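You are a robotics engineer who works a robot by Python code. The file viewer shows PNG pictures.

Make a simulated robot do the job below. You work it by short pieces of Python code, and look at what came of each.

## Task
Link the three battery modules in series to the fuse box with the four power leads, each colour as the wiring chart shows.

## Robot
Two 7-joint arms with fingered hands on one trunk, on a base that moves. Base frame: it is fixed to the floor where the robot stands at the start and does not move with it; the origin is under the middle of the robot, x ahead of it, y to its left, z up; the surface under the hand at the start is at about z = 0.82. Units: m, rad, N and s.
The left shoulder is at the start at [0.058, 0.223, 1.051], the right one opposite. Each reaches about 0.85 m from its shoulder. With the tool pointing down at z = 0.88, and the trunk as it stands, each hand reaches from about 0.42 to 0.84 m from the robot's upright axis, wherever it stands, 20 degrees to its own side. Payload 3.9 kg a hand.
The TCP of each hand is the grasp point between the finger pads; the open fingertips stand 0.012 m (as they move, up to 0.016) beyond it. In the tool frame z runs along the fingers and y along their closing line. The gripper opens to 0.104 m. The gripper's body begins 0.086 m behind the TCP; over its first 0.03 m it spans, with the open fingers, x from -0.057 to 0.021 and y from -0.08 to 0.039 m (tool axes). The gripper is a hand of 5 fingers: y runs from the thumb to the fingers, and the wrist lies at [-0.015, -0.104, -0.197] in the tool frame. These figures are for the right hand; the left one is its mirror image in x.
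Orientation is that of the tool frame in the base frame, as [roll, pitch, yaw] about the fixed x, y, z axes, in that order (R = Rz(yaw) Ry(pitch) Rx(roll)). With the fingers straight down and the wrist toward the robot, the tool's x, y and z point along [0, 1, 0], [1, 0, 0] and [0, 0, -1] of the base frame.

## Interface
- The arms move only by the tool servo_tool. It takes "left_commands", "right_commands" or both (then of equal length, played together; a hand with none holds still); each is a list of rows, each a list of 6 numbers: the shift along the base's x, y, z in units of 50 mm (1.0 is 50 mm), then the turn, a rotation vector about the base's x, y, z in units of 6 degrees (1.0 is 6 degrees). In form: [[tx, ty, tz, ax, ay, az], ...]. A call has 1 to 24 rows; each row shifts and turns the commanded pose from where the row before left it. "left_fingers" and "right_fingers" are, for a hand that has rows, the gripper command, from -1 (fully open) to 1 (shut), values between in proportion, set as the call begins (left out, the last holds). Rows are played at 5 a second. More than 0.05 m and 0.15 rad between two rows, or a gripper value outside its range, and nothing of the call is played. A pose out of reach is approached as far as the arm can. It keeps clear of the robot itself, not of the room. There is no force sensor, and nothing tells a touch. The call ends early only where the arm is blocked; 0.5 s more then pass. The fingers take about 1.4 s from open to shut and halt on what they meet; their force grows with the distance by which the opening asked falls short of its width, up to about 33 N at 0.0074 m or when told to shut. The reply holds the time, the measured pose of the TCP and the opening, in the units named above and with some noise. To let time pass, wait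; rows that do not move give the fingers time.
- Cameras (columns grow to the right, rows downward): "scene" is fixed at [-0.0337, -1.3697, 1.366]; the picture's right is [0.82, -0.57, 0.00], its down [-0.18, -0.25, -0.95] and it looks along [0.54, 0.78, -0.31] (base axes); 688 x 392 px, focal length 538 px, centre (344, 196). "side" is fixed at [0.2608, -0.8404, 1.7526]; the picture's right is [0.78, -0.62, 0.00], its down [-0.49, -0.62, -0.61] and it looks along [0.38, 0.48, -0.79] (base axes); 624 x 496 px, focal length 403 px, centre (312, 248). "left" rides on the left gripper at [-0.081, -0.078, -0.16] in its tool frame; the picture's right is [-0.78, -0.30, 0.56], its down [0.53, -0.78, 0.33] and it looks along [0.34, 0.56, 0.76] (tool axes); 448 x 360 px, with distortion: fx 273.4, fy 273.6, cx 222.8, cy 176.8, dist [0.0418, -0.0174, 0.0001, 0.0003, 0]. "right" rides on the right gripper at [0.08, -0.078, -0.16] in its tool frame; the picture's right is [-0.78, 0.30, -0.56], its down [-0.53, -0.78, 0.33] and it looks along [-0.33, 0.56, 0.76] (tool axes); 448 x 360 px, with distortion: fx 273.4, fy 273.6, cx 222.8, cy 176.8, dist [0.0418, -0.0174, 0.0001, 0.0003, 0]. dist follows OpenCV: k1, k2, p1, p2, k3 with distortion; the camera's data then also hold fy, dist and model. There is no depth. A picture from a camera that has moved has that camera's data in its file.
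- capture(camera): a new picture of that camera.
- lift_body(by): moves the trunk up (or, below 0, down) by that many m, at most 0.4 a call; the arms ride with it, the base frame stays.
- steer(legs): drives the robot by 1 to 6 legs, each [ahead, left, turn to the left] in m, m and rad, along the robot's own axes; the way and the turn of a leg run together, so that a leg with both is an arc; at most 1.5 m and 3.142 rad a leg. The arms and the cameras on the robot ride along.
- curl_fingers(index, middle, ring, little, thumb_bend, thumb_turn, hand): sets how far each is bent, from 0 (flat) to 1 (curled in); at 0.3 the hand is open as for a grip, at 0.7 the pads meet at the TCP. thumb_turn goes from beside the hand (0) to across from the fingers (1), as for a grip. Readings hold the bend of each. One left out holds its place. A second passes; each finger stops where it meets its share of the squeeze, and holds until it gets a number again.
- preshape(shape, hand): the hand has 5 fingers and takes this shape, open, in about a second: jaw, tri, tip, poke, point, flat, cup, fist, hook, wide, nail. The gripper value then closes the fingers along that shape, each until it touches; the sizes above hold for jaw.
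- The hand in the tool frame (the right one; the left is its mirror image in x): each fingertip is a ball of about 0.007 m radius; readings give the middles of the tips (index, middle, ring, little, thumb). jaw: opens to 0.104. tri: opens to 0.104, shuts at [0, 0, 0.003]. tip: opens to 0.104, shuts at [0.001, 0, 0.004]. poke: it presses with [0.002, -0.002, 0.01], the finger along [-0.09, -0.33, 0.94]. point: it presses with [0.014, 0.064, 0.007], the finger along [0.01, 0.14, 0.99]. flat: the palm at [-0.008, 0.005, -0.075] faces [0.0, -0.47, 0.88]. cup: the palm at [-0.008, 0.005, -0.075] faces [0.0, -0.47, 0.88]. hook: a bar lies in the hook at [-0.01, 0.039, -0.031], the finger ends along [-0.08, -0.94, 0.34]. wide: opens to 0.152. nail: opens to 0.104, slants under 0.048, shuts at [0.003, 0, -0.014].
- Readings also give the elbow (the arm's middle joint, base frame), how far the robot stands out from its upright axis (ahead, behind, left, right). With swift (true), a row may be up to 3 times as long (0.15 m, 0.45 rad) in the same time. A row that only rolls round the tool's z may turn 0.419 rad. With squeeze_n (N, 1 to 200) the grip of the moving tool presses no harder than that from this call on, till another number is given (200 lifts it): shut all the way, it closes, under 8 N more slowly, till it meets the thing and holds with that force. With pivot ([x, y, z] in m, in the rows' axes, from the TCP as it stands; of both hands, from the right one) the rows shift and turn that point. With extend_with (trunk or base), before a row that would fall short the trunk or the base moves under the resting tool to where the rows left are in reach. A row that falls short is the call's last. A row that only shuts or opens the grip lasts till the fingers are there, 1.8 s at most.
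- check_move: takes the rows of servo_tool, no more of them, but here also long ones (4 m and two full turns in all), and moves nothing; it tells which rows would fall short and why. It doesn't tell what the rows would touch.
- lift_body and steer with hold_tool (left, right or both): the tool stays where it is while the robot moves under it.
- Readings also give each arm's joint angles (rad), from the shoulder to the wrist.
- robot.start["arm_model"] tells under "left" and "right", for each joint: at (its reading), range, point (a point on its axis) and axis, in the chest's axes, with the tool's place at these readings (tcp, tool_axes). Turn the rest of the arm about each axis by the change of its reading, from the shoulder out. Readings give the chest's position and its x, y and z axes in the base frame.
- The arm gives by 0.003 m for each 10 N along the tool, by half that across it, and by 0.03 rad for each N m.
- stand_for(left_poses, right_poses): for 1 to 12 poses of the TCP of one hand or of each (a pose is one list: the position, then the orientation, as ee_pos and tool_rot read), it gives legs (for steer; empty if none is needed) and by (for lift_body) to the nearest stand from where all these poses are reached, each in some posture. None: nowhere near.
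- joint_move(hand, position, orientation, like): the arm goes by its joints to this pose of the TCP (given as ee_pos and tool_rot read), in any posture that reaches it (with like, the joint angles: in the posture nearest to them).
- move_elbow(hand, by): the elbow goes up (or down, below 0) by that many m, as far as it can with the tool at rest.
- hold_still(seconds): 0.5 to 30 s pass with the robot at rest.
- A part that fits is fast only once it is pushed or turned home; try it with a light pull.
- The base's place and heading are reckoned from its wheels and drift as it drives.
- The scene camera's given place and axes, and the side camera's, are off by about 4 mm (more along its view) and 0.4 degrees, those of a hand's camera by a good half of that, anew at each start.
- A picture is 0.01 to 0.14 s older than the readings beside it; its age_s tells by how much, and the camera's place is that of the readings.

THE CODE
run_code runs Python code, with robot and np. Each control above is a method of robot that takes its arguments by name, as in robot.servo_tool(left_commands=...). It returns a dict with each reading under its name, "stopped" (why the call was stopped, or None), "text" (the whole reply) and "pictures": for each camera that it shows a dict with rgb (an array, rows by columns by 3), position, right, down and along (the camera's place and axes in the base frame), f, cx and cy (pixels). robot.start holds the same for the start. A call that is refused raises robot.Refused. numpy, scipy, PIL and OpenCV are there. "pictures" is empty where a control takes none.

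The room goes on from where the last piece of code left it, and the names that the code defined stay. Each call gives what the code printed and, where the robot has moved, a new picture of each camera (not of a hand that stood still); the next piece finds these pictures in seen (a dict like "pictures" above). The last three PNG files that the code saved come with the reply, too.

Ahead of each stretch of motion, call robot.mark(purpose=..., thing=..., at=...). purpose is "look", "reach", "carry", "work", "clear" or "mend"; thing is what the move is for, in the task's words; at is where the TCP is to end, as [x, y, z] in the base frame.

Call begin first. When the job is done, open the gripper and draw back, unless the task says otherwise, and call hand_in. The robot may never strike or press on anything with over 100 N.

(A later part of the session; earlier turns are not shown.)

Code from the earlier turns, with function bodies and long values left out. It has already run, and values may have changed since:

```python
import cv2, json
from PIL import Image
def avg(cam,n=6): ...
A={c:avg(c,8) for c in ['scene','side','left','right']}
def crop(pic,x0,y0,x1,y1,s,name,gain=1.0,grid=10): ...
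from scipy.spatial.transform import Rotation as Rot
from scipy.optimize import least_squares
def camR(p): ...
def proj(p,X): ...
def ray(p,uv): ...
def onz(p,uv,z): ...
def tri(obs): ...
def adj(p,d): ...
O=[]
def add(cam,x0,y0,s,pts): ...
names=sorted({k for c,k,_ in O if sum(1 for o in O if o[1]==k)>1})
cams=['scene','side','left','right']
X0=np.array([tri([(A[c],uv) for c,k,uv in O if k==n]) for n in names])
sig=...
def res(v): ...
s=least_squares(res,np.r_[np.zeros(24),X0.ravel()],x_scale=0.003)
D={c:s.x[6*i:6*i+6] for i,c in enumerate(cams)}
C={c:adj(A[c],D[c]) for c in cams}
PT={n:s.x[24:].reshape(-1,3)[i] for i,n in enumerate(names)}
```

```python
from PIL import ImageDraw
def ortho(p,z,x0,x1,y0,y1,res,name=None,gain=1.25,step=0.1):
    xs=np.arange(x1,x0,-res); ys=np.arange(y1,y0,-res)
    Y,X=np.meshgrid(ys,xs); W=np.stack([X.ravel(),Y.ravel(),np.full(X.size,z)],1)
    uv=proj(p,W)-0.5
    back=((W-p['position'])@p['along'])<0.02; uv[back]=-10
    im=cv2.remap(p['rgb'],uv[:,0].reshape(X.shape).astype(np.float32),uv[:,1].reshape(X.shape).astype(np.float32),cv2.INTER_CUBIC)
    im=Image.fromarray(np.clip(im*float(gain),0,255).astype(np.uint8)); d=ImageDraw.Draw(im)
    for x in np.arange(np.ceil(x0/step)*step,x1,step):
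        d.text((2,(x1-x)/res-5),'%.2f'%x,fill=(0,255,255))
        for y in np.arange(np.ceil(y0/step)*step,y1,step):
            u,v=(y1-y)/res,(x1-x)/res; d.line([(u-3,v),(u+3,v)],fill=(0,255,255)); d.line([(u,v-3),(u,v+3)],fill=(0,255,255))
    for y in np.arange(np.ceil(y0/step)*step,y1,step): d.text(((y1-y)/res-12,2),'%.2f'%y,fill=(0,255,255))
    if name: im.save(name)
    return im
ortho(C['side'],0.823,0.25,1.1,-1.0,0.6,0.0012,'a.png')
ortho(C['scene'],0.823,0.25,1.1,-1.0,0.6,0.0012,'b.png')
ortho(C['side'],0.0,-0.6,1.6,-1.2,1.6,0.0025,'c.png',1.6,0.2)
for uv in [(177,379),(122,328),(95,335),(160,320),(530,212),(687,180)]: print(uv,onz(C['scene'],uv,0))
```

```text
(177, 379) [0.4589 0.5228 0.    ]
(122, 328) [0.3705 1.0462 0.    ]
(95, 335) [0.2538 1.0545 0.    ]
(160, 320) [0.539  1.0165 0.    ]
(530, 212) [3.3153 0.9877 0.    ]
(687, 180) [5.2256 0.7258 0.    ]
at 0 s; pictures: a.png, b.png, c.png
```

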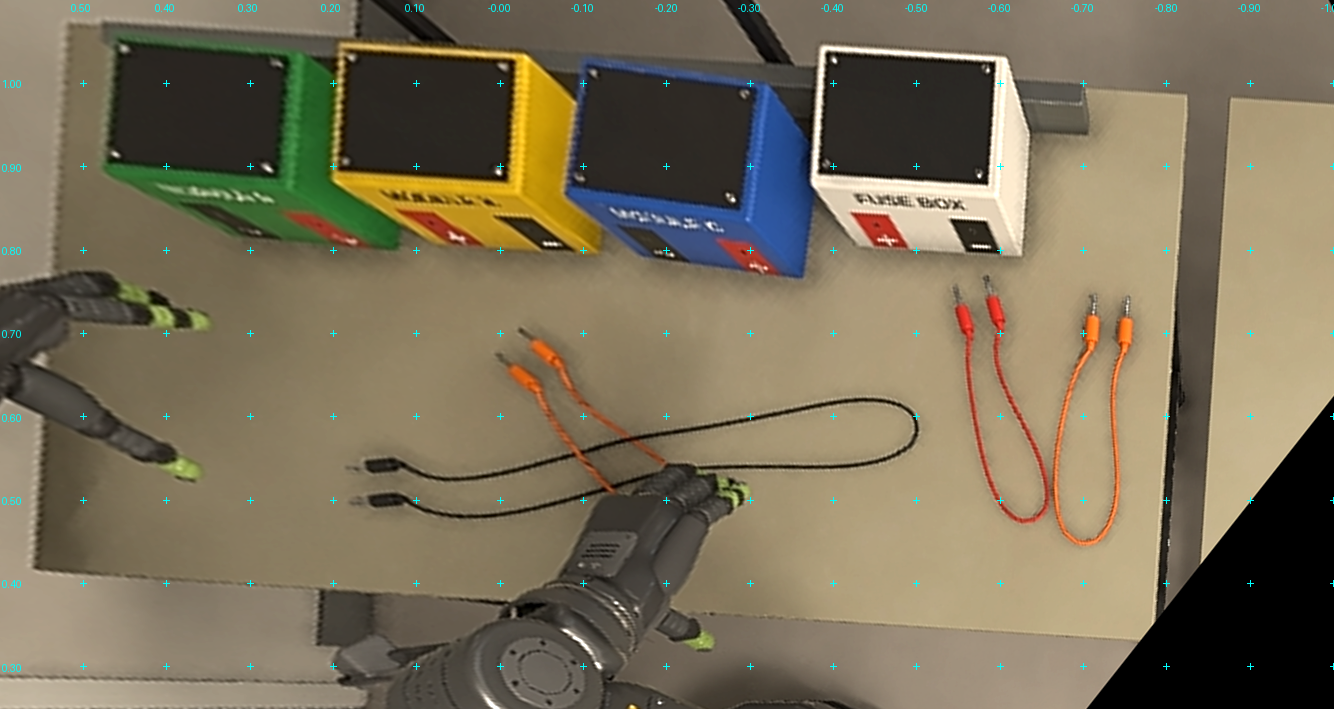

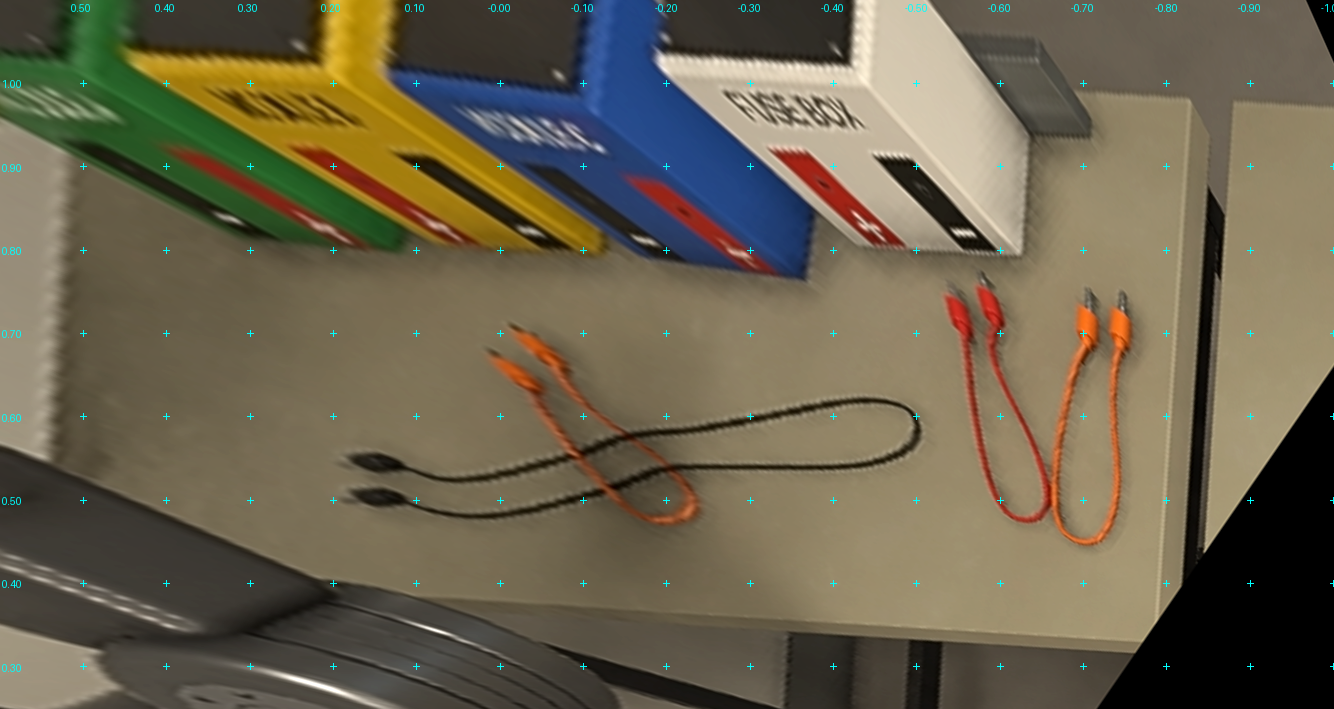

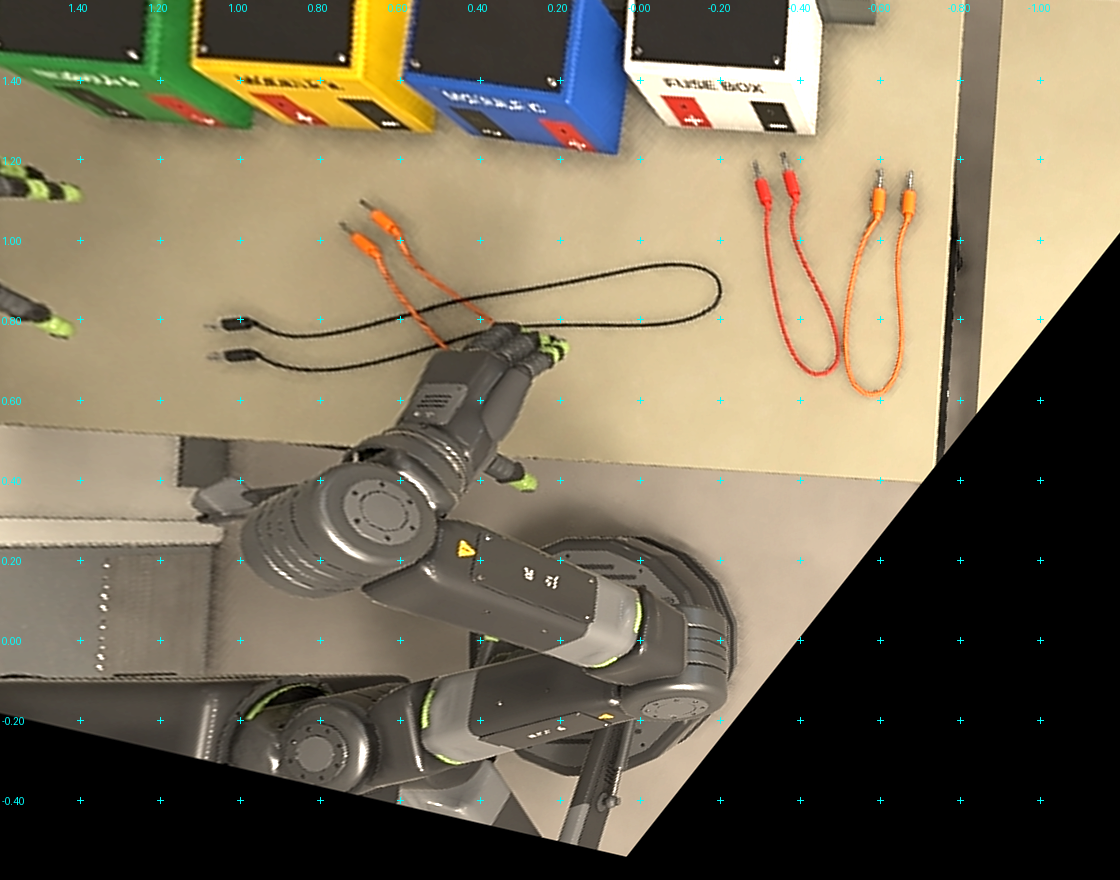

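```python
AM=robot.start['arm_model']
def fk(hand,q,full=False):
    m=AM[hand]; R=np.eye(3); t=np.zeros(3); pts=[]; axs=[]
    for i in range(7):
        a=np.array(m['axis'][i]); a=a/np.linalg.norm(a); p=np.array(m['point'][i])
        pts.append(R@p+t); axs.append(R@a)
        Ri=Rot.from_rotvec(a*(q[i]-m['at'][i])).as_matrix()
        t=R@(p-Ri@p)+t; R=R@Ri
    T=np.array(m['tool_axes']).T; u,_,vt=np.linalg.svd(T); T=u@vt
    out=(R@np.array(m['tcp'])+t,R@T)
    return out+(np.array(pts),np.array(axs)) if full else out
S0=robot.start
def chest(r): 
    return np.array(r['chest position']),np.array(r['chest axes']).T
def ik(hand,p,R,ch,q0,w=0.002):
    cp,cR=ch; pl=cR.T@(np.array(p)-cp); Rl=cR.T@R; rg=np.array(AM[hand]['range'])
    def f(q):
        a,b=fk(hand,q); return np.r_[a-pl,0.2*Rot.from_matrix(b@Rl.T).as_rotvec(),w*(q-q0)]
    s=least_squares(f,np.clip(q0,rg[:,0]+1e-3,rg[:,1]-1e-3),bounds=(rg[:,0],rg[:,1]))
    return s.x,np.linalg.norm(s.fun[:6])
def Rg(yaw,t):
    # right hand; plug's pin points along yaw (deg); tool tilted by t (deg) so the fingers lean toward the pin
    y,t=np.radians([yaw,t]); f=np.array([np.cos(y),np.sin(y),0]); up=np.array([0,0,1.])
    z=f*np.sin(t)-up*np.cos(t); x=f*np.cos(t)+up*np.sin(t); return np.array([x,np.cross(z,x),z]).T
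def rpy(R): return Rot.from_matrix(R).as_euler('xyz')
def Rof(e): return Rot.from_euler('xyz',e).as_matrix()
q0=np.array(S0['right_joint angles'])
_,_,pts,axs=fk('right',q0,True); print(pts, np.linalg.norm(pts[3]-pts[1]),np.linalg.norm(pts[5]-pts[3]))
for t in (15,30,45):
  for x in (0.55,0.65,0.75):
    for y in (0.1,-0.1,-0.3,-0.5,-0.7):
        q,e=ik('right',[x,y,0.869],Rg(-4,t),chest(S0),q0)
        cp,cR=chest(S0); el=cp+cR@fk('right',q,True)[2][3]
        print(t,x,y,'%.4f'%e,q.round(2),el.round(2))
for uv in [(72,150),(77,200),(72,245),(42,290),(45,310)]:
    d=ray(C['scene'],uv); 
    print(uv,[ (C['scene']['position']+d*(y-C['scene']['position'][1])/d[1]).round(3) for y in (-0.1,0.1)])
crop(A['scene'],0,0,240,392,3,'a.png',1.8,20)
```

```text
[[ 0.0383 -0.1512  0.0008]
 [ 0.0383 -0.2207  0.0009]
 [ 0.0591 -0.3167  0.004 ]
 [ 0.1139 -0.5387  0.0299]
 [ 0.1443 -0.5204  0.1221]
 [ 0.1963 -0.443   0.3054]
 [ 0.2363 -0.4432  0.2676]] 0.328174801072315 0.3030973598807533
15 0.55 0.1 0.0112 [ 1.82 -0.4  -1.69  0.79  1.28 -2.01  2.81] [ 0.35 -0.08  1.07]
15 0.55 -0.1 0.0001 [ 1.88  0.2  -1.75  1.48  1.33 -2.01  2.92] [ 0.38 -0.27  1.09]
15 0.55 -0.3 0.0001 [ 1.76  0.75 -1.58  1.75  1.03 -2.01  2.59] [ 0.31 -0.43  1.06]
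15 0.55 -0.5 0.0000 [ 1.2   1.02 -0.79  1.61  0.57 -1.91  1.92] [ 0.22 -0.5   0.97]
15 0.55 -0.7 0.0000 [ 1.32  1.12 -0.82  1.02  0.61 -1.45  1.49] [ 0.2  -0.51  1.  ]
15 0.65 0.1 0.0475 [ 1.75 -0.4  -1.57  0.54  1.   -1.82  2.55] [ 0.35 -0.08  1.06]
15 0.65 -0.1 0.0001 [ 1.69  0.03 -1.44  0.91  0.84 -2.01  2.45] [ 0.38 -0.21  1.04]
15 0.65 -0.3 0.0001 [ 1.52  0.49 -1.15  1.24  0.58 -2.01  2.17] [ 0.35 -0.36  0.99]
15 0.65 -0.5 0.0001 [ 1.44  0.75 -0.95  1.08  0.48 -1.73  1.79] [ 0.3  -0.44  0.99]
15 0.65 -0.7 0.0128 [ 1.71  0.66 -1.21  0.13  0.7  -1.07  1.32] [ 0.33 -0.41  1.05]
15 0.75 0.1 0.0950 [ 1.74 -0.4  -1.57  0.36  0.92 -1.53  2.41] [ 0.35 -0.08  1.05]
15 0.75 -0.1 0.0299 [ 1.73 -0.29 -1.34  0.13  0.64 -1.57  2.11] [ 0.37 -0.11  1.05]
15 0.75 -0.3 0.0030 [ 1.73  0.02 -1.31  0.15  0.63 -1.5   1.87] [ 0.39 -0.21  1.05]
15 0.75 -0.5 0.0177 [ 1.72  0.32 -1.28  0.13  0.64 -1.24  1.63] [ 0.37 -0.31  1.05]
15 0.75 -0.7 0.0760 [ 1.67  0.6  -1.2   0.13  0.64 -0.89  1.45] [ 0.34 -0.39  1.04]
30 0.55 0.1 0.0051 [ 1.79 -0.4  -1.73  0.92  1.13 -2.01  3.  ] [ 0.35 -0.08  1.06]
30 0.55 -0.1 0.0214 [ 1.82  0.26 -1.71  1.63  1.1  -2.01  3.  ] [ 0.38 -0.29  1.08]
30 0.55 -0.3 0.0001 [ 1.62  0.82 -1.48  1.94  0.77 -2.01  2.75] [ 0.29 -0.45  1.03]
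30 0.55 -0.5 0.0001 [ 0.99  1.12 -0.67  1.8   0.5  -1.74  2.14] [ 0.18 -0.51  0.96]
30 0.55 -0.7 0.0001 [ 1.05  1.27 -0.69  1.26  0.66 -1.24  1.77] [ 0.15 -0.53  0.99]
30 0.65 0.1 0.0306 [ 1.7  -0.4  -1.57  0.64  0.8  -1.82  2.73] [ 0.35 -0.08  1.04]
30 0.65 -0.1 0.0001 [ 1.62  0.12 -1.44  1.2   0.67 -2.01  2.69] [ 0.38 -0.24  1.02]
30 0.65 -0.3 0.0001 [ 1.31  0.53 -0.94  1.49  0.28 -1.98  2.25] [ 0.33 -0.38  0.94]
30 0.65 -0.5 0.0001 [ 1.24  0.86 -0.8   1.35  0.37 -1.63  1.99] [ 0.26 -0.46  0.96]
30 0.65 -0.7 0.0001 [ 1.45  0.9  -0.87  0.65  0.53 -1.1   1.58] [ 0.27 -0.47  1.  ]
30 0.75 0.1 0.0740 [ 1.69 -0.4  -1.57  0.42  0.75 -1.5   2.58] [ 0.35 -0.08  1.04]
30 0.75 -0.1 0.0022 [ 1.69 -0.3  -1.37  0.16  0.55 -1.52  2.31] [ 0.36 -0.11  1.04]
30 0.75 -0.3 0.0001 [ 1.52  0.31 -1.09  0.85  0.33 -1.64  2.18] [ 0.37 -0.31  0.99]
30 0.75 -0.5 0.0001 [ 1.55  0.54 -1.04  0.63  0.41 -1.3   1.9 ] [ 0.34 -0.38  1.01]
30 0.75 -0.7 0.0493 [ 1.64  0.62 -1.18  0.13  0.67 -0.74  1.57] [ 0.33 -0.4   1.03]
45 0.55 0.1 0.0351 [ 1.7  -0.4  -1.68  0.95  0.82 -2.01  3.  ] [ 0.35 -0.08  1.04]
45 0.55 -0.1 0.0001 [ 0.72 -0.26 -0.56  1.78 -1.   -2.01  1.9 ] [ 0.24 -0.13  0.79]
45 0.55 -0.3 0.0002 [ 1.45  0.86 -1.4   2.07  0.46 -2.01  2.87] [ 0.28 -0.46  0.99]
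45 0.55 -0.5 0.0001 [ 0.74  1.19 -0.53  1.94  0.34 -1.56  2.38] [ 0.14 -0.52  0.95]
45 0.55 -0.7 0.0001 [ 0.53  0.95  0.21  1.41  0.29 -1.18  1.62] [ 0.14 -0.49  0.88]
45 0.65 0.1 0.0198 [ 1.62 -0.4  -1.57  0.74  0.55 -1.84  2.91] [ 0.35 -0.08  1.02]
45 0.65 -0.1 0.0001 [ 1.1  -0.05 -0.76  1.38 -0.45 -2.01  2.28] [ 0.33 -0.19  0.87]
45 0.65 -0.3 0.0001 [ 1.16  0.57 -0.9   1.66  0.07 -1.88  2.4 ] [ 0.3  -0.39  0.91]
45 0.65 -0.5 0.0001 [ 1.02  0.9  -0.64  1.53  0.21 -1.48  2.19] [ 0.23 -0.47  0.92]
45 0.65 -0.7 0.0001 [ 1.14  0.99 -0.59  0.94  0.41 -0.97  1.81] [ 0.22 -0.49  0.96]
45 0.75 0.1 0.0588 [ 1.63 -0.4  -1.57  0.49  0.53 -1.49  2.77] [ 0.35 -0.08  1.02]
45 0.75 -0.1 0.0001 [ 1.52 -0.07 -1.25  0.74  0.2  -1.67  2.59] [ 0.38 -0.18  0.99]
45 0.75 -0.3 0.0001 [ 1.36  0.4  -1.01  1.13  0.11 -1.6   2.38] [ 0.35 -0.33  0.95]
45 0.75 -0.5 0.0001 [ 1.33  0.66 -0.84  0.97  0.19 -1.24  2.13] [ 0.31 -0.41  0.96]
45 0.75 -0.7 0.0261 [ 1.59  0.64 -1.14  0.13  0.65 -0.57  1.72] [ 0.33 -0.4   1.02]
(72, 150) [array([ 0.13 , -0.1  ,  1.106]), array([0.156, 0.1  , 1.064])]
(77, 200) [array([ 0.124, -0.1  ,  0.993]), array([0.149, 0.1  , 0.934])]
(72, 245) [array([ 0.099, -0.1  ,  0.89 ]), array([0.12 , 0.1  , 0.815])]
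(42, 290) [array([ 0.025, -0.1  ,  0.8  ]), array([0.035, 0.1  , 0.71 ])]
(45, 310) [array([ 0.024, -0.1  ,  0.75 ]), array([0.033, 0.1  , 0.652])]
at 0 s; pictures: a.png
```

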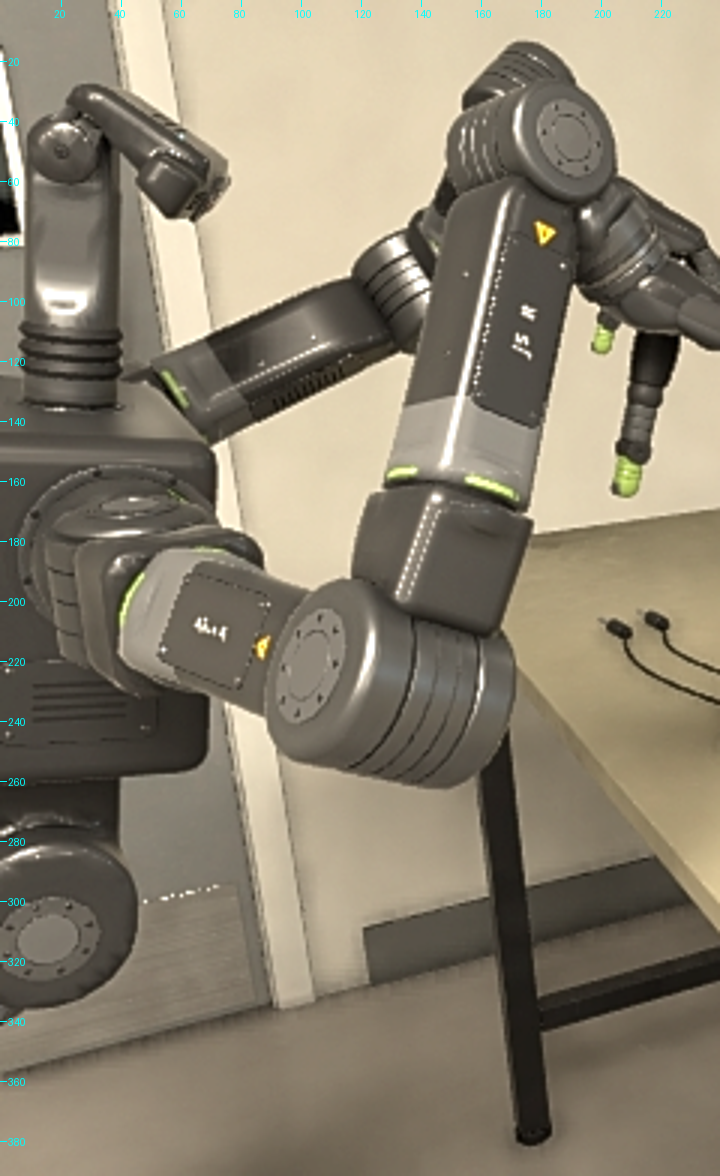

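```python
def ik2(hand,p,R,ch,q0):
    # IK that keeps off limits and keeps the elbow high
    cp,cR=ch; pl=cR.T@(np.array(p)-cp); Rl=cR.T@R; rg=np.array(AM[hand]['range'])
    def f(q):
        a,b,pts,_=fk(hand,q,True); m=np.minimum(q-rg[:,0],rg[:,1]-q)
        return np.r_[a-pl,0.2*Rot.from_matrix(b@Rl.T).as_rotvec(),0.0005*(q-q0),0.01*np.maximum(0,0.3-m),0.03*max(0,1.0-(cp+cR@pts[3])[2])]
    s=least_squares(f,np.clip(q0,rg[:,0]+1e-3,rg[:,1]-1e-3),bounds=(rg[:,0],rg[:,1]))
    return s.x,np.linalg.norm(s.fun[:6]),np.minimum(s.x-rg[:,0],rg[:,1]-s.x)
for dz,bx,tilt in ((0,0.019,0.168),(0.12,-0.02,0.03)):
  ch=(np.array([bx,0,1.057+dz]),Rot.from_rotvec([0,tilt,0]).as_matrix())
  for t in (30,42):
    for x in (0.56,0.64):
      for y in (0.0,-0.1,-0.2,-0.4,-0.65):
        q,e,m=ik2('right',[x,y,0.869],Rg(-5,t),ch,q0)
        el=ch[0]+ch[1]@fk('right',q,True)[2][3]
        print(dz,t,x,y,'%.4f'%e,q.round(2),'m %.2f j%d'%(m.min(),m.argmin()+1),el.round(2))
def pose(p,R): return list(map(float,p))+list(map(float,rpy(R)))
for t in (30,42):
    ps=[pose([0.717,-0.558,0.83],Rg(15,t)),pose([0.727,-0.595,0.83],Rg(15,t)),pose([0.76,-0.317,0.869],Rg(-8,t)),pose([0.79,-0.469,0.869],Rg(-4,t))]
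    print(robot.stand_for(right_poses=ps)['text'])
```

```text
0 30 0.56 0.0 0.0187 [ 1.83 -0.09 -1.74  1.25  1.16 -2.01  3.  ] m 0.00 j6 [ 0.38 -0.17  1.08]
0 30 0.56 -0.1 0.0177 [ 1.81  0.25 -1.71  1.58  1.09 -2.01  3.  ] m 0.00 j6 [ 0.38 -0.28  1.07]
0 30 0.56 -0.2 0.0003 [ 1.8   0.52 -1.7   1.8   0.99 -2.01  3.  ] m 0.00 j7 [ 0.35 -0.37  1.07]
0 30 0.56 -0.4 0.0000 [ 1.84  1.04 -1.76  1.87  0.83 -1.72  2.65] m 0.28 j6 [ 0.24 -0.49  1.07]
0 30 0.56 -0.65 0.0000 [ 1.13  1.27 -0.83  1.39  0.64 -1.34  1.92] m 0.67 j6 [ 0.16 -0.53  1.  ]
0 30 0.64 0.0 0.0001 [ 1.86 -0.21 -1.89  0.89  1.19 -1.81  2.86] m 0.14 j7 [ 0.37 -0.13  1.08]
0 30 0.64 -0.1 0.0002 [ 1.88  0.12 -1.86  1.24  1.13 -1.82  2.91] m 0.09 j7 [ 0.38 -0.24  1.09]
0 30 0.64 -0.2 0.0001 [ 1.85  0.4  -1.81  1.44  1.01 -1.8   2.84] m 0.17 j7 [ 0.36 -0.33  1.08]
0 30 0.64 -0.4 0.0000 [ 1.58  0.85 -1.39  1.51  0.66 -1.72  2.41] m 0.29 j6 [ 0.29 -0.45  1.02]
0 30 0.64 -0.65 0.0000 [ 1.4   1.   -0.99  0.97  0.58 -1.25  1.81] m 0.75 j6 [ 0.24 -0.49  1.  ]
0 42 0.56 0.0 0.0446 [ 1.75 -0.05 -1.69  1.33  0.93 -2.01  3.  ] m 0.00 j6 [ 0.38 -0.18  1.05]
0 42 0.56 -0.1 0.0399 [ 1.7   0.32 -1.62  1.72  0.8  -2.01  3.  ] m 0.00 j6 [ 0.37 -0.31  1.04]
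0 42 0.56 -0.2 0.0185 [ 1.66  0.6  -1.6   1.92  0.71 -2.01  3.  ] m 0.00 j6 [ 0.34 -0.39  1.03]
0 42 0.56 -0.4 0.0000 [ 1.5   1.1  -1.43  1.99  0.53 -1.75  2.72] m 0.26 j6 [ 0.22 -0.5   1.02]
0 42 0.56 -0.65 0.0000 [ 0.89  1.35 -0.7   1.51  0.56 -1.15  2.17] m 0.83 j7 [ 0.12 -0.54  1.  ]
0 42 0.64 0.0 0.0002 [ 1.6  -0.14 -1.51  1.06  0.55 -2.01  2.9 ] m 0.00 j6 [ 0.38 -0.16  1.01]
0 42 0.64 -0.1 0.0002 [ 1.62  0.18 -1.54  1.39  0.61 -2.01  2.93] m 0.00 j6 [ 0.38 -0.26  1.01]
0 42 0.64 -0.2 0.0002 [ 1.57  0.45 -1.48  1.58  0.54 -1.96  2.84] m 0.05 j6 [ 0.36 -0.35  1.  ]
0 42 0.64 -0.4 0.0000 [ 1.46  0.91 -1.32  1.65  0.47 -1.66  2.57] m 0.35 j6 [ 0.27 -0.47  1.  ]
0 42 0.64 -0.65 0.0000 [ 1.32  1.13 -1.07  1.16  0.56 -1.09  2.09] m 0.91 j7 [ 0.2  -0.51  1.  ]
0.12 30 0.56 0.0 0.0002 [ 0.91 -0.27 -0.89  1.01 -0.29 -2.01  2.48] m 0.00 j6 [ 0.27 -0.12  0.99]
0.12 30 0.56 -0.1 0.0001 [ 0.65 -0.23 -0.49  1.34 -0.74 -1.9   2.07] m 0.10 j6 [ 0.22 -0.14  0.93]
0.12 30 0.56 -0.2 0.0002 [ 0.76  0.23 -0.77  1.53 -0.19 -2.01  2.28] m 0.00 j6 [ 0.24 -0.28  0.95]
0.12 30 0.56 -0.4 0.0000 [ 0.81  0.78 -0.86  1.6   0.24 -1.71  2.34] m 0.30 j6 [ 0.2  -0.44  1.01]
0.12 30 0.56 -0.65 0.0000 [ 0.81  1.01 -0.72  1.09  0.43 -1.12  1.95] m 0.89 j6 [ 0.16 -0.49  1.06]
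0.12 30 0.64 0.0 0.0043 [ 1.33 -0.4  -1.57  0.32  0.61 -1.58  2.65] m 0.00 j2 [ 0.3  -0.07  1.1 ]
0.12 30 0.64 -0.1 0.0000 [ 1.02 -0.12 -0.81  0.87 -0.21 -1.79  2.37] m 0.22 j6 [ 0.3  -0.17  1.01]
0.12 30 0.64 -0.2 0.0000 [ 1.28  0.29 -1.47  1.12  0.53 -1.72  2.66] m 0.29 j6 [ 0.32 -0.29  1.08]
0.12 30 0.64 -0.4 0.0000 [ 1.01  0.61 -0.96  1.2   0.24 -1.54  2.26] m 0.46 j6 [ 0.26 -0.4   1.03]
0.12 30 0.64 -0.65 0.0000 [ 1.21  0.7  -1.01  0.41  0.51 -0.88  1.79] m 0.38 j4 [ 0.26 -0.42  1.09]
0.12 42 0.56 0.0 0.0001 [ 0.91 -0.19 -1.1   1.11 -0.24 -1.99  2.71] m 0.02 j6 [ 0.27 -0.14  0.98]
0.12 42 0.56 -0.1 0.0001 [ 0.58 -0.14 -0.62  1.43 -0.76 -1.83  2.27] m 0.17 j6 [ 0.2  -0.16  0.91]
0.12 42 0.56 -0.2 0.0001 [ 0.92  0.42 -1.18  1.62  0.04 -1.95  2.73] m 0.06 j6 [ 0.26 -0.34  0.99]
0.12 42 0.56 -0.4 0.0000 [ 0.69  0.82 -0.83  1.7   0.07 -1.6   2.51] m 0.41 j6 [ 0.17 -0.45  1.  ]
0.12 42 0.56 -0.65 0.0000 [ 0.55  0.99 -0.43  1.2   0.24 -0.99  2.09] m 0.91 j7 [ 0.13 -0.49  1.02]
0.12 42 0.64 0.0 0.0003 [ 1.16 -0.33 -1.24  0.55  0.05 -1.66  2.77] m 0.07 j2 [ 0.3  -0.1   1.05]
0.12 42 0.64 -0.1 0.0000 [ 0.98 -0.03 -1.    1.02 -0.19 -1.77  2.6 ] m 0.24 j6 [ 0.29 -0.2   1.  ]
0.12 42 0.64 -0.2 0.0000 [ 1.07  0.3  -1.24  1.25  0.13 -1.74  2.7 ] m 0.27 j6 [ 0.3  -0.3   1.02]
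0.12 42 0.64 -0.4 0.0000 [ 0.88  0.65 -0.89  1.33  0.06 -1.46  2.43] m 0.55 j6 [ 0.23 -0.41  1.01]
0.12 42 0.64 -0.65 0.0000 [ 0.97  0.8  -0.73  0.71  0.26 -0.82  2.03] m 0.68 j4 [ 0.22 -0.45  1.05]
legs: [[0.15, 0.0, 0.0]]
by: 0.0
legs: [[0.075, 0.0, 0.0]]
by: -0.1
at 0 s; pictures: scene, side
```

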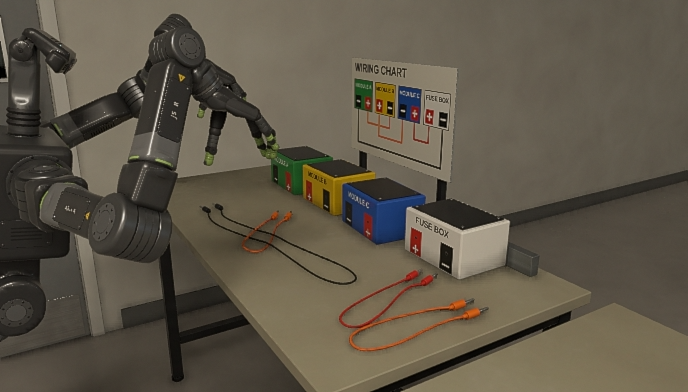

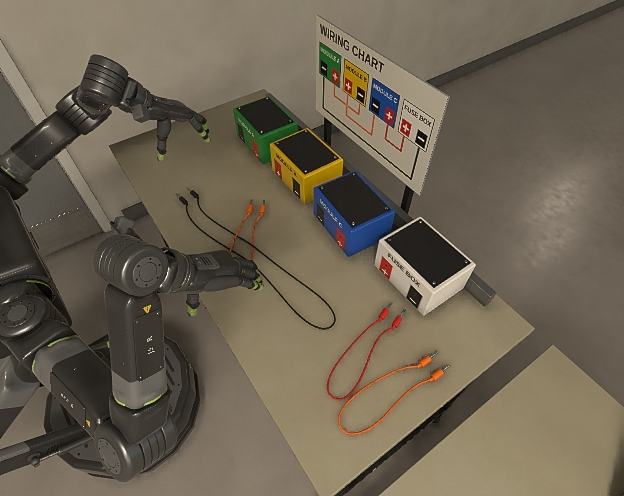

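```python
def patch(p,o,ex,ey,w,h,res=0.0001,gain=1.2,tick=0.005):
    # rectified view of the plane through o, ex to the right, ey up
    a=np.arange(-w/2,w/2,res); b=np.arange(h/2,-h/2,-res); Aa,Bb=np.meshgrid(a,b)
    W=np.array(o)+Aa.reshape(-1,1)*np.array(ex)+Bb.reshape(-1,1)*np.array(ey)
    uv=proj(p,W)-0.5
    im=cv2.remap(p['rgb'],uv[:,0].reshape(Aa.shape).astype(np.float32),uv[:,1].reshape(Aa.shape).astype(np.float32),cv2.INTER_CUBIC)
    im=Image.fromarray(np.clip(im*float(gain),0,255).astype(np.uint8)); d=ImageDraw.Draw(im)
    for k in range(-40,41):
        u=(w/2+k*tick)/res; v=(h/2-k*tick)/res
        d.line([(u,0),(u,8)],fill=(0,255,255)); d.text((u-6,10),'%g'%round(k*tick*1000),fill=(0,255,255))
        d.line([(0,v),(8,v)],fill=(0,255,255)); d.text((10,v-5),'%g'%round(k*tick*1000),fill=(0,255,255))
    u,v=w/2/res,h/2/res; d.line([(u-5,v),(u+5,v)],fill=(0,255,255)); d.line([(u,v-5),(u,v+5)],fill=(0,255,255))
    return im
def dirv(yaw): return np.array([np.cos(np.radians(yaw)),np.sin(np.radians(yaw)),0])
def plugpatch(p,c,yaw,**k):
    f=dirv(yaw) if np.isscalar(yaw) else np.array(yaw); v=c-p['position']; e=np.cross(f,v); e/=np.linalg.norm(e)
    return patch(p,c,f,e,0.08,0.03,**k)
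def sheet(ims,cols,name):
    w=max(i.size[0] for i in ims);h=max(i.size[1] for i in ims); rows=(len(ims)+cols-1)//cols
    S=Image.new('RGB',(w*cols,h*rows))
    for k,i in enumerate(ims): S.paste(i,((k%cols)*w,(k//cols)*h))
    S.save(name)
sheet([plugpatch(C[c],PT[n],y,res=0.00015) for c,n,y in [('left','o1a',45),('left','o1b',45),('scene','o2a',0),('scene','o2b',0),('side','o2a',0),('side','o2b',0),('side','ra',14),('side','rb',14),('scene','ra',14),('scene','rb',14)]],2,'a.png')
```

```text
at 0 s; pictures: a.png
```

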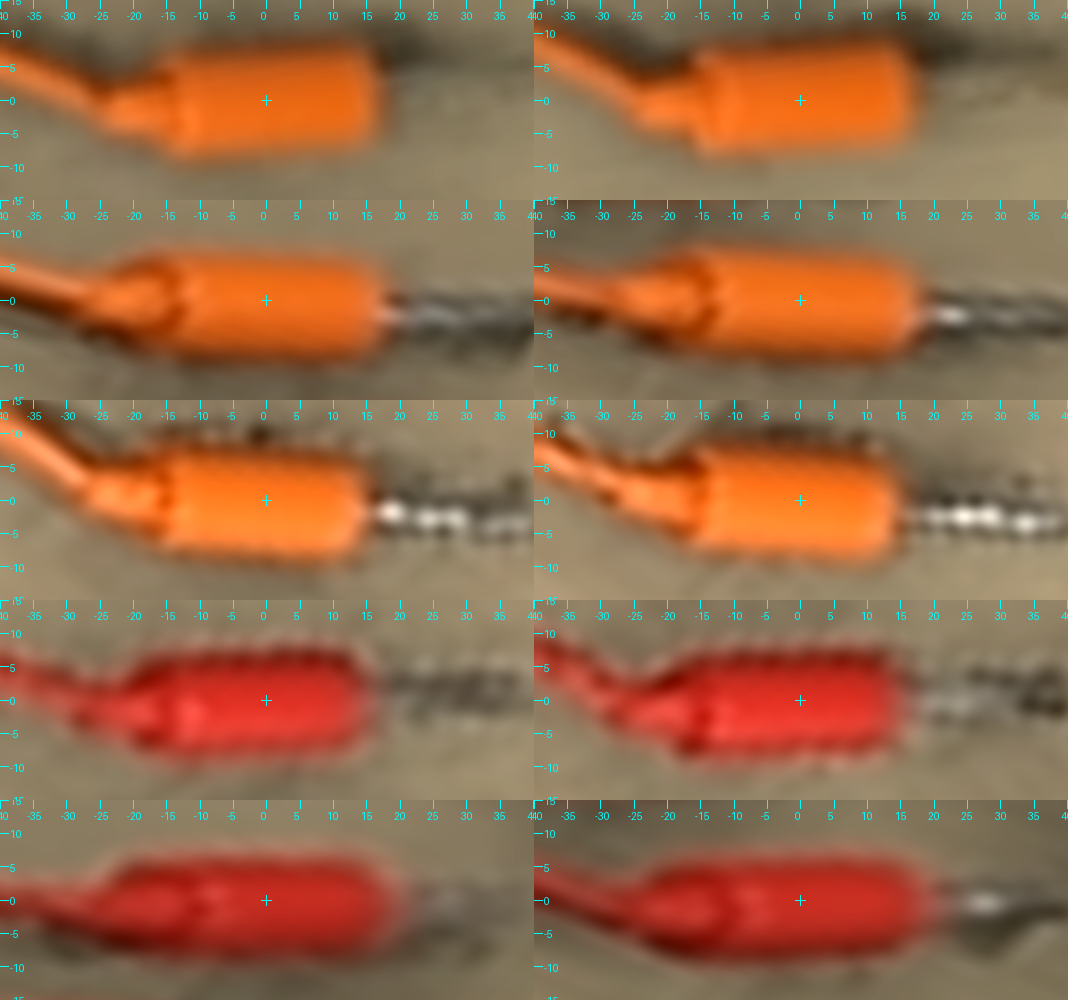

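```python
from scipy.spatial.transform import Slerp
from scipy.interpolate import PchipInterpolator
LAST=S0
CMD={h:(np.array(S0[h+'_ee_pos']),Rof(S0[h+'_tool_rot'])) for h in('left','right')}
def meas(r,h='right'): return np.array(r[h+'_ee_pos']),Rof(r[h+'_tool_rot'])
def sync(r):
    global LAST; LAST=r
    for h in CMD: CMD[h]=meas(r,h)
def plan(start,way,vmax=0.04,wmax=0.125,n=None,nmin=2,ease=True):
    ps=[start[0]]+[np.array(w[0],float) for w in way]; Rs=[start[1]]
    for w in way: Rs.append(Rs[-1] if w[1] is None else w[1])
    L=[max(np.linalg.norm(ps[i+1]-ps[i])/vmax,Rot.from_matrix(Rs[i+1]@Rs[i].T).magnitude()/wmax,1e-3) for i in range(len(way))]
    s=np.r_[0,np.cumsum(L)]; P=PchipInterpolator(s,np.array(ps)); SL=Slerp(s,Rot.from_matrix(np.array(Rs)))
    N=n or max(nmin,int(np.ceil(s[-1]+(1.6 if ease else 0))))
    while True:
        v=np.ones(N)
        if ease and N>=4: v[0]=0.55;v[-1]=0.3;v[-2]=0.7
        u=np.clip(np.r_[0,np.cumsum(v)]/v.sum()*s[-1],0,s[-1]); pp=P(u); RR=SL(u)
        rows=[list(np.r_[(pp[i+1]-pp[i])/0.05,(RR[i+1]*RR[i].inv()).as_rotvec()/np.radians(6)]) for i in range(N)]
        a=np.array(rows)
        if np.linalg.norm(a[:,:3],axis=1).max()<0.99 and np.linalg.norm(a[:,3:],axis=1).max()<1.42: break
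        N+=1
    return [[float(x) for x in r] for r in rows],(ps[-1],Rs[-1])
def show(r,h='right'):
    p,R=meas(r,h); print('t',r['t'],'stopped',r['stopped'],h,p,'err',((p-CMD[h][0])*1000).round(1),'rot err',np.degrees(Rot.from_matrix(R@CMD[h][1].T).as_rotvec()).round(2),'w',r[h+'_gripper_width'])
    print('  q',r[h+'_joint angles'],'elbow',r[h+'_elbow'],'base',r['robot x, y, heading'],'chest',r['chest position'])
def gv(w): return float(np.clip(1-2*w/0.104,-1,1))
def go(way,fingers=None,extra=0,kw={},**k):
    global LAST
    rows,end=plan(CMD['right'],way,**k); rows+= [[0.]*6]*extra
    for i in range(0,len(rows),24):
        a=dict(kw)
        if fingers is not None: a['right_fingers']=fingers
        r=robot.servo_tool(right_commands=rows[i:i+24],**a); LAST=r
        if r['stopped']: print(r['text']); CMD['right']=meas(r); return r
    CMD['right']=end; show(r); return r
TILT=32
robot.mark(purpose='reach',thing='red lead, first plug',at=[0.715,-0.558,0.83])
r=robot.steer(legs=[[0.125,0,0]]); sync(r); print(r['text'])
r=robot.preshape(shape='tip',hand='right'); LAST=r; print(r['right_fingertips'],r['right_bend'],r['right_gripper_width'])
f=dirv(15.5); tgt=PT['ra']-0.04*f+[0,0,0.10]
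rr,er=plan(CMD['right'],[(tgt,Rg(15.5,TILT))])
lr,el=plan(CMD['left'],[(CMD['left'][0]+[0.03,0.27,-0.07],Rot.from_rotvec([0,-np.radians(25),0]).as_matrix()@CMD['left'][1])],n=len(rr))
print(len(rr),len(lr)); print(robot.check_move(right_commands=rr,left_commands=lr)['text'])
```

```text
t: 1.8
left_ee_pos: [0.6314, -0.0393, 1.1434]
left_tool_rot: [-3.136, -0.001, 1.576]
left_gripper_width: 0.1037
left_shape: jaw
left_bend: [0.3, 0.3, 0.3, 0.3, 0.3, 0.97]
left_fingertips: [[-0.0061, 0.0577, 0.0031], [0.0115, 0.0592, 0.0042], [0.028, 0.0598, -0.0004], [0.0428, 0.0574, -0.0192], [-0.0001, -0.0589, 0.0018]]
left_joint angles: [2.07, 0.042, -1.011, 1.375, 1.117, -2.012, 1.143]
left_elbow: [0.4922, 0.2216, 1.1704]
right_ee_pos: [0.5009, -0.4332, 1.1228]
right_tool_rot: [-3.137, -0.002, 1.576]
right_gripper_width: 0.1035
right_shape: jaw
right_bend: [0.3, 0.3, 0.3, 0.3, 0.3, 0.97]
right_fingertips: [[0.0067, 0.0575, 0.0033], [-0.0104, 0.0584, 0.0039], [-0.0285, 0.0584, -0.0001], [-0.0427, 0.0563, -0.0195], [-0.0008, -0.0591, 0.0023]]
right_joint angles: [1.707, 1.354, -0.482, 1.859, 1.557, -2.016, 0.426]
right_elbow: [0.2668, -0.5392, 1.0691]
trunk travel left (down, up): [-0.175, 0.216]
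robot x, y, heading: [0.1295, 0.0025, 0.001]
stands out: [0.58, 0.423, 0.29, 0.613]
chest position: [0.1489, -0.0024, 1.0549]
chest axes: [[0.9856, 0.0036, -0.1693], [-0.0033, 1.0, 0.0023], [0.1693, -0.0017, 0.9856]]
[[0.0, 0.0579, 0.0017], [-0.0093, -0.0045, -0.0453], [-0.0257, -0.0062, -0.0497], [-0.0373, -0.0095, -0.0557], [-0.0008, -0.0591, 0.0023]] [0.31, 0.92, 0.92, 0.92, 0.3, 0.97] 0.0976
13 13
every row is in reach
left fingertips at the last pose, as now bent (base frame): [[0.713, 0.226, 1.097], [0.714, 0.243, 1.097], [0.713, 0.26, 1.101], [0.702, 0.275, 1.117], [0.606, 0.231, 1.049]]
right fingertips at the last pose, as now bent (base frame): [[0.693, -0.622, 0.93], [0.644, -0.571, 0.967], [0.626, -0.573, 0.964], [0.613, -0.575, 0.963], [0.661, -0.508, 0.93]]
at 3 s; pictures: scene, right, left, side
```

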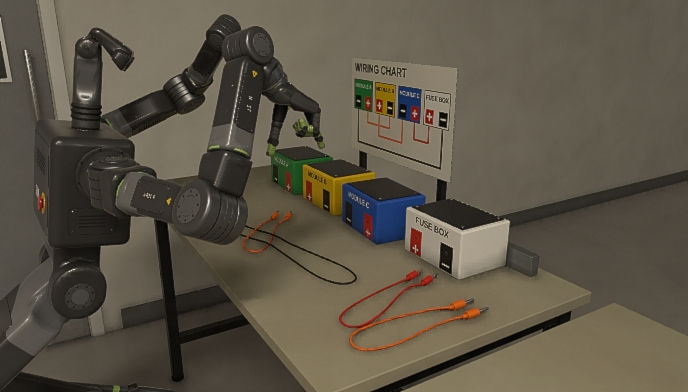

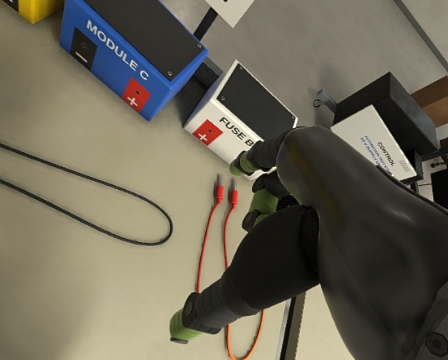

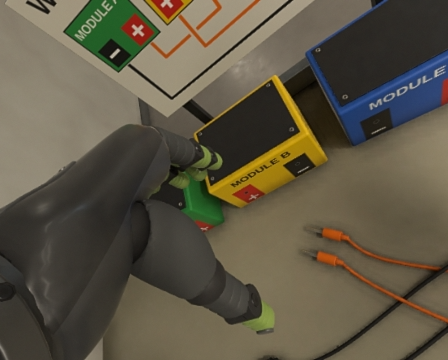

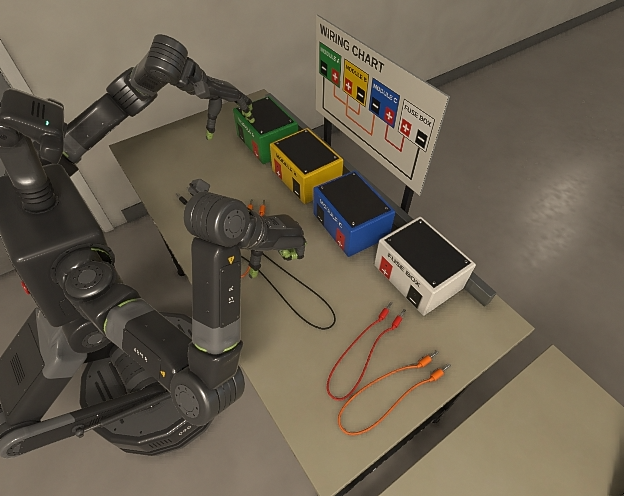

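```python
V={}
def snap(name,cam='right',n=8):
    ims=[];ps=[]
    for i in range(n):
        r=robot.capture(camera=cam); p=r['pictures'][cam]; ims.append(p['rgb'].astype(float)); ps.append(p)
    p=dict(ps[-1]); p['rgbf']=np.mean(ims,0); p['rgb']=np.clip(p['rgbf'],0,255).round().astype(np.uint8)
    for k in ('position','right','down','along'): p[k]=np.mean([q[k] for q in ps],0)
    p['sd']=np.std([q['position'] for q in ps],0); p['cam']=cam; p['base']=LAST['robot x, y, heading']; p['read']={k:v for k,v in LAST.items() if k!='pictures'}
    V[name]=p; return p
p=snap('r1'); print(p['position'],p['sd']); snap('l1','left')
print(robot.capture(camera='right').keys())
r=robot.servo_tool(right_commands=rr,left_commands=lr,right_fingers=gv(0.032)); LAST=r
CMD['right']=er; CMD['left']=el; show(r); show(r,'left'); print(r['right_fingertips'],r['right_bend'],r['stands out'])
p=snap('r2'); crop(p,0,0,448,360,2.5,'a.png',1.0,20)
```

```text
[ 0.4211 -0.3532  1.2833] [0. 0. 0.]
dict_keys(['stopped', 'text', 'taken', 'pictures'])
t 14.4 stopped None right [ 0.6768 -0.5664  0.9323] err [-1.4  2.1  3. ] rot err [ 0.    0.09 -0.18] w 0.0314
  q [1.236, 1.445, -0.89, 1.7, 0.867, -1.258, 1.77] elbow [0.241, -0.5442, 1.0389] base [0.1294, 0.0026, 0.001] chest [0.1455, -0.0007, 1.0597]
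t 14.4 stopped None left [0.6602 0.2313 1.0754] err [-1.2  0.6  2. ] rot err [ 0.13  0.01 -0.17] w 0.1037
  q [1.895, 1.037, -1.18, 2.136, 0.977, -1.449, 1.045] elbow [0.362, 0.4946, 1.0892] base [0.1294, 0.0026, 0.001] chest [0.1455, -0.0007, 1.0597]
[[-0.0004, 0.0222, 0.0039], [-0.0085, -0.0038, -0.0469], [-0.0246, -0.0071, -0.0545], [-0.0354, -0.0083, -0.0619], [0.0005, -0.0235, 0.0036]] [0.58, 0.93, 0.95, 0.96, 0.58, 1.0] [0.6, 0.423, 0.567, 0.626]
at 14 s; pictures: scene, right, left, side, a.png
```

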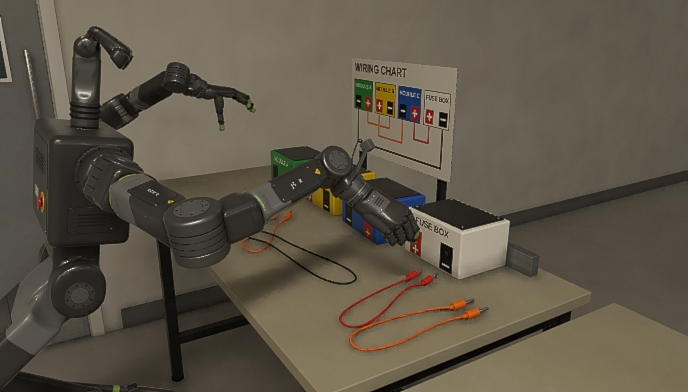

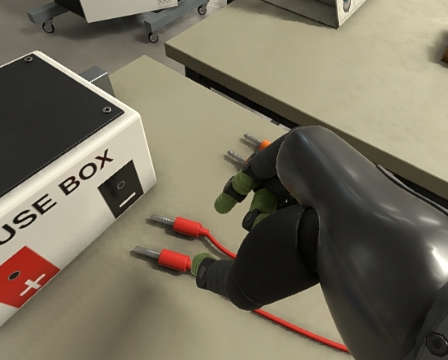

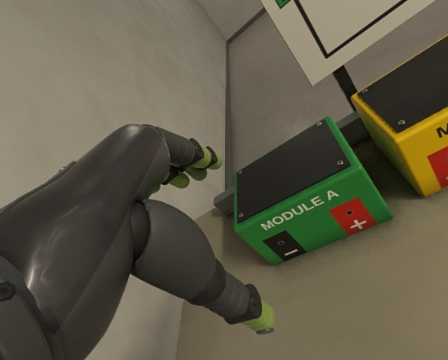

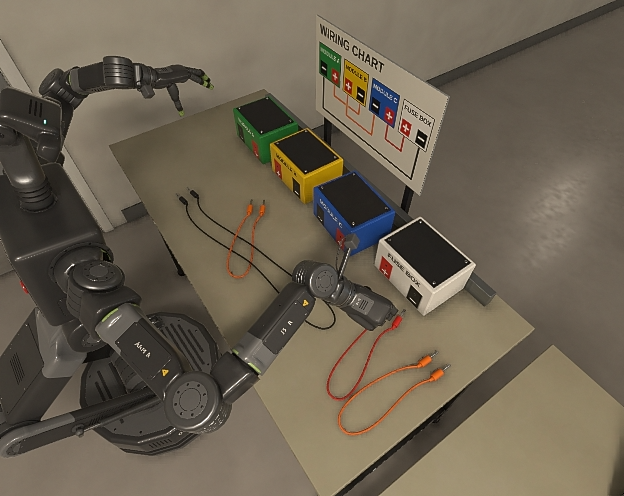

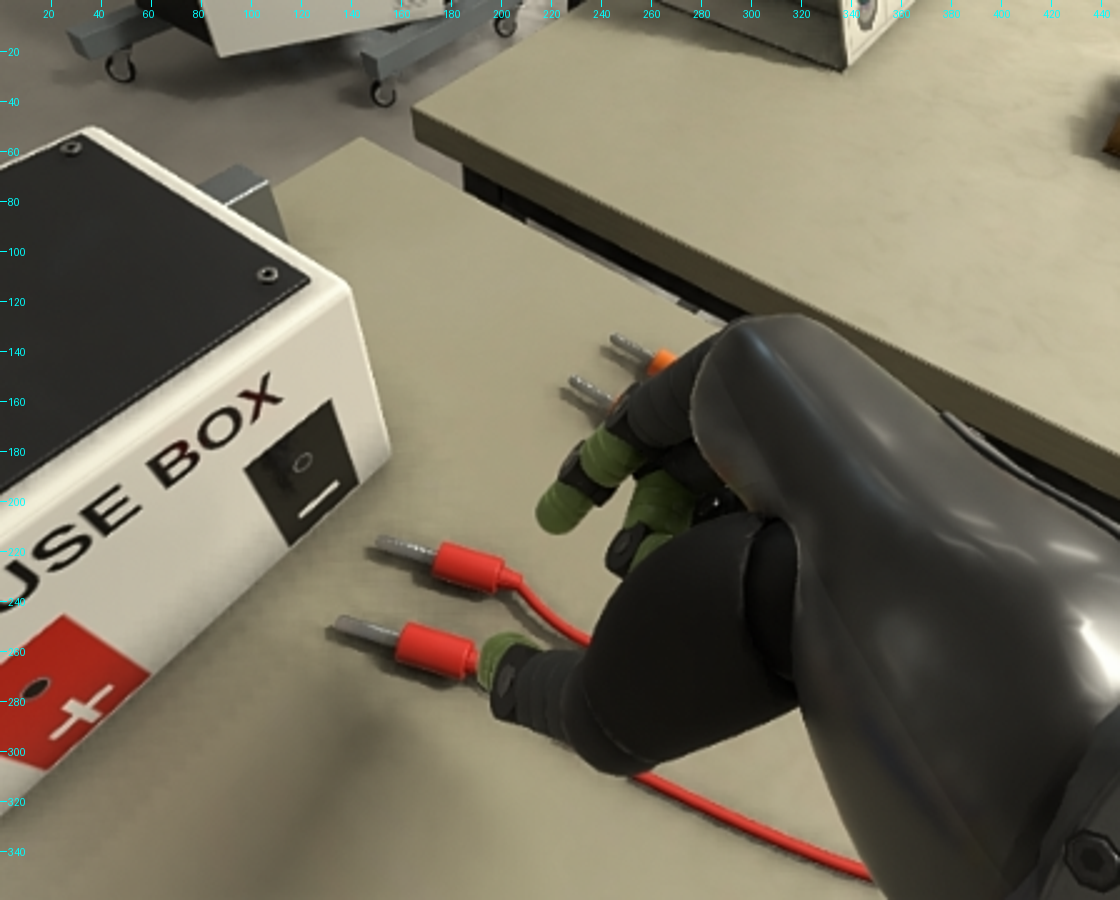

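```python
p=V['r2']; tp,tR=meas(LAST)
print('cam in tool',tR.T@(p['position']-tp)); print(tR.T@camR(p))
p1=V['r1']; tp1,tR1=meas(p1['read']); print(tR1.T@(p1['position']-tp1))
p0=A['right']; tp0,tR0=meas(S0); print(tR0.T@(p0['position']-tp0))
YAW={'A':-6.2,'B':-3.6,'C':-7.9,'F':-3.7}
def facepatch(p,name,c=None,w=0.06,h=0.08,res=0.0002,**k):
    y=YAW[name[0]]; return patch(p,PT[name] if c is None else c,dirv(y-90),[0,0,1],w,h,res,**k)
a2=adj(V['r2'],D['right']); a1=adj(V['r1'],D['right'])
sheet([facepatch(a2,'F+'),facepatch(a2,'F-'),facepatch(a1,'F+'),facepatch(a1,'C+'),facepatch(a1,'C-'),facepatch(C['right'],'C+'),facepatch(C['right'],'F+'),facepatch(C['right'],'F-')],4,'a.png')
sheet([plugpatch(a2,PT['ra']+0.005*dirv(15.5),15.5),plugpatch(a2,PT['rb']+0.005*dirv(15.5),15.5),plugpatch(a1,PT['ra']+0.005*dirv(15.5),15.5),plugpatch(a1,PT['rb']+0.005*dirv(15.5),15.5)],1,'b.png')
```

```text
cam in tool [ 0.0794 -0.0774 -0.159 ]
[[-0.7764 -0.5363 -0.3311]
 [ 0.2981 -0.7753  0.5567]
 [-0.5553  0.3335  0.7618]]
[ 0.0806 -0.0777 -0.158 ]
[ 0.0798 -0.0782 -0.1589]
at 14 s; pictures: a.png, b.png
```

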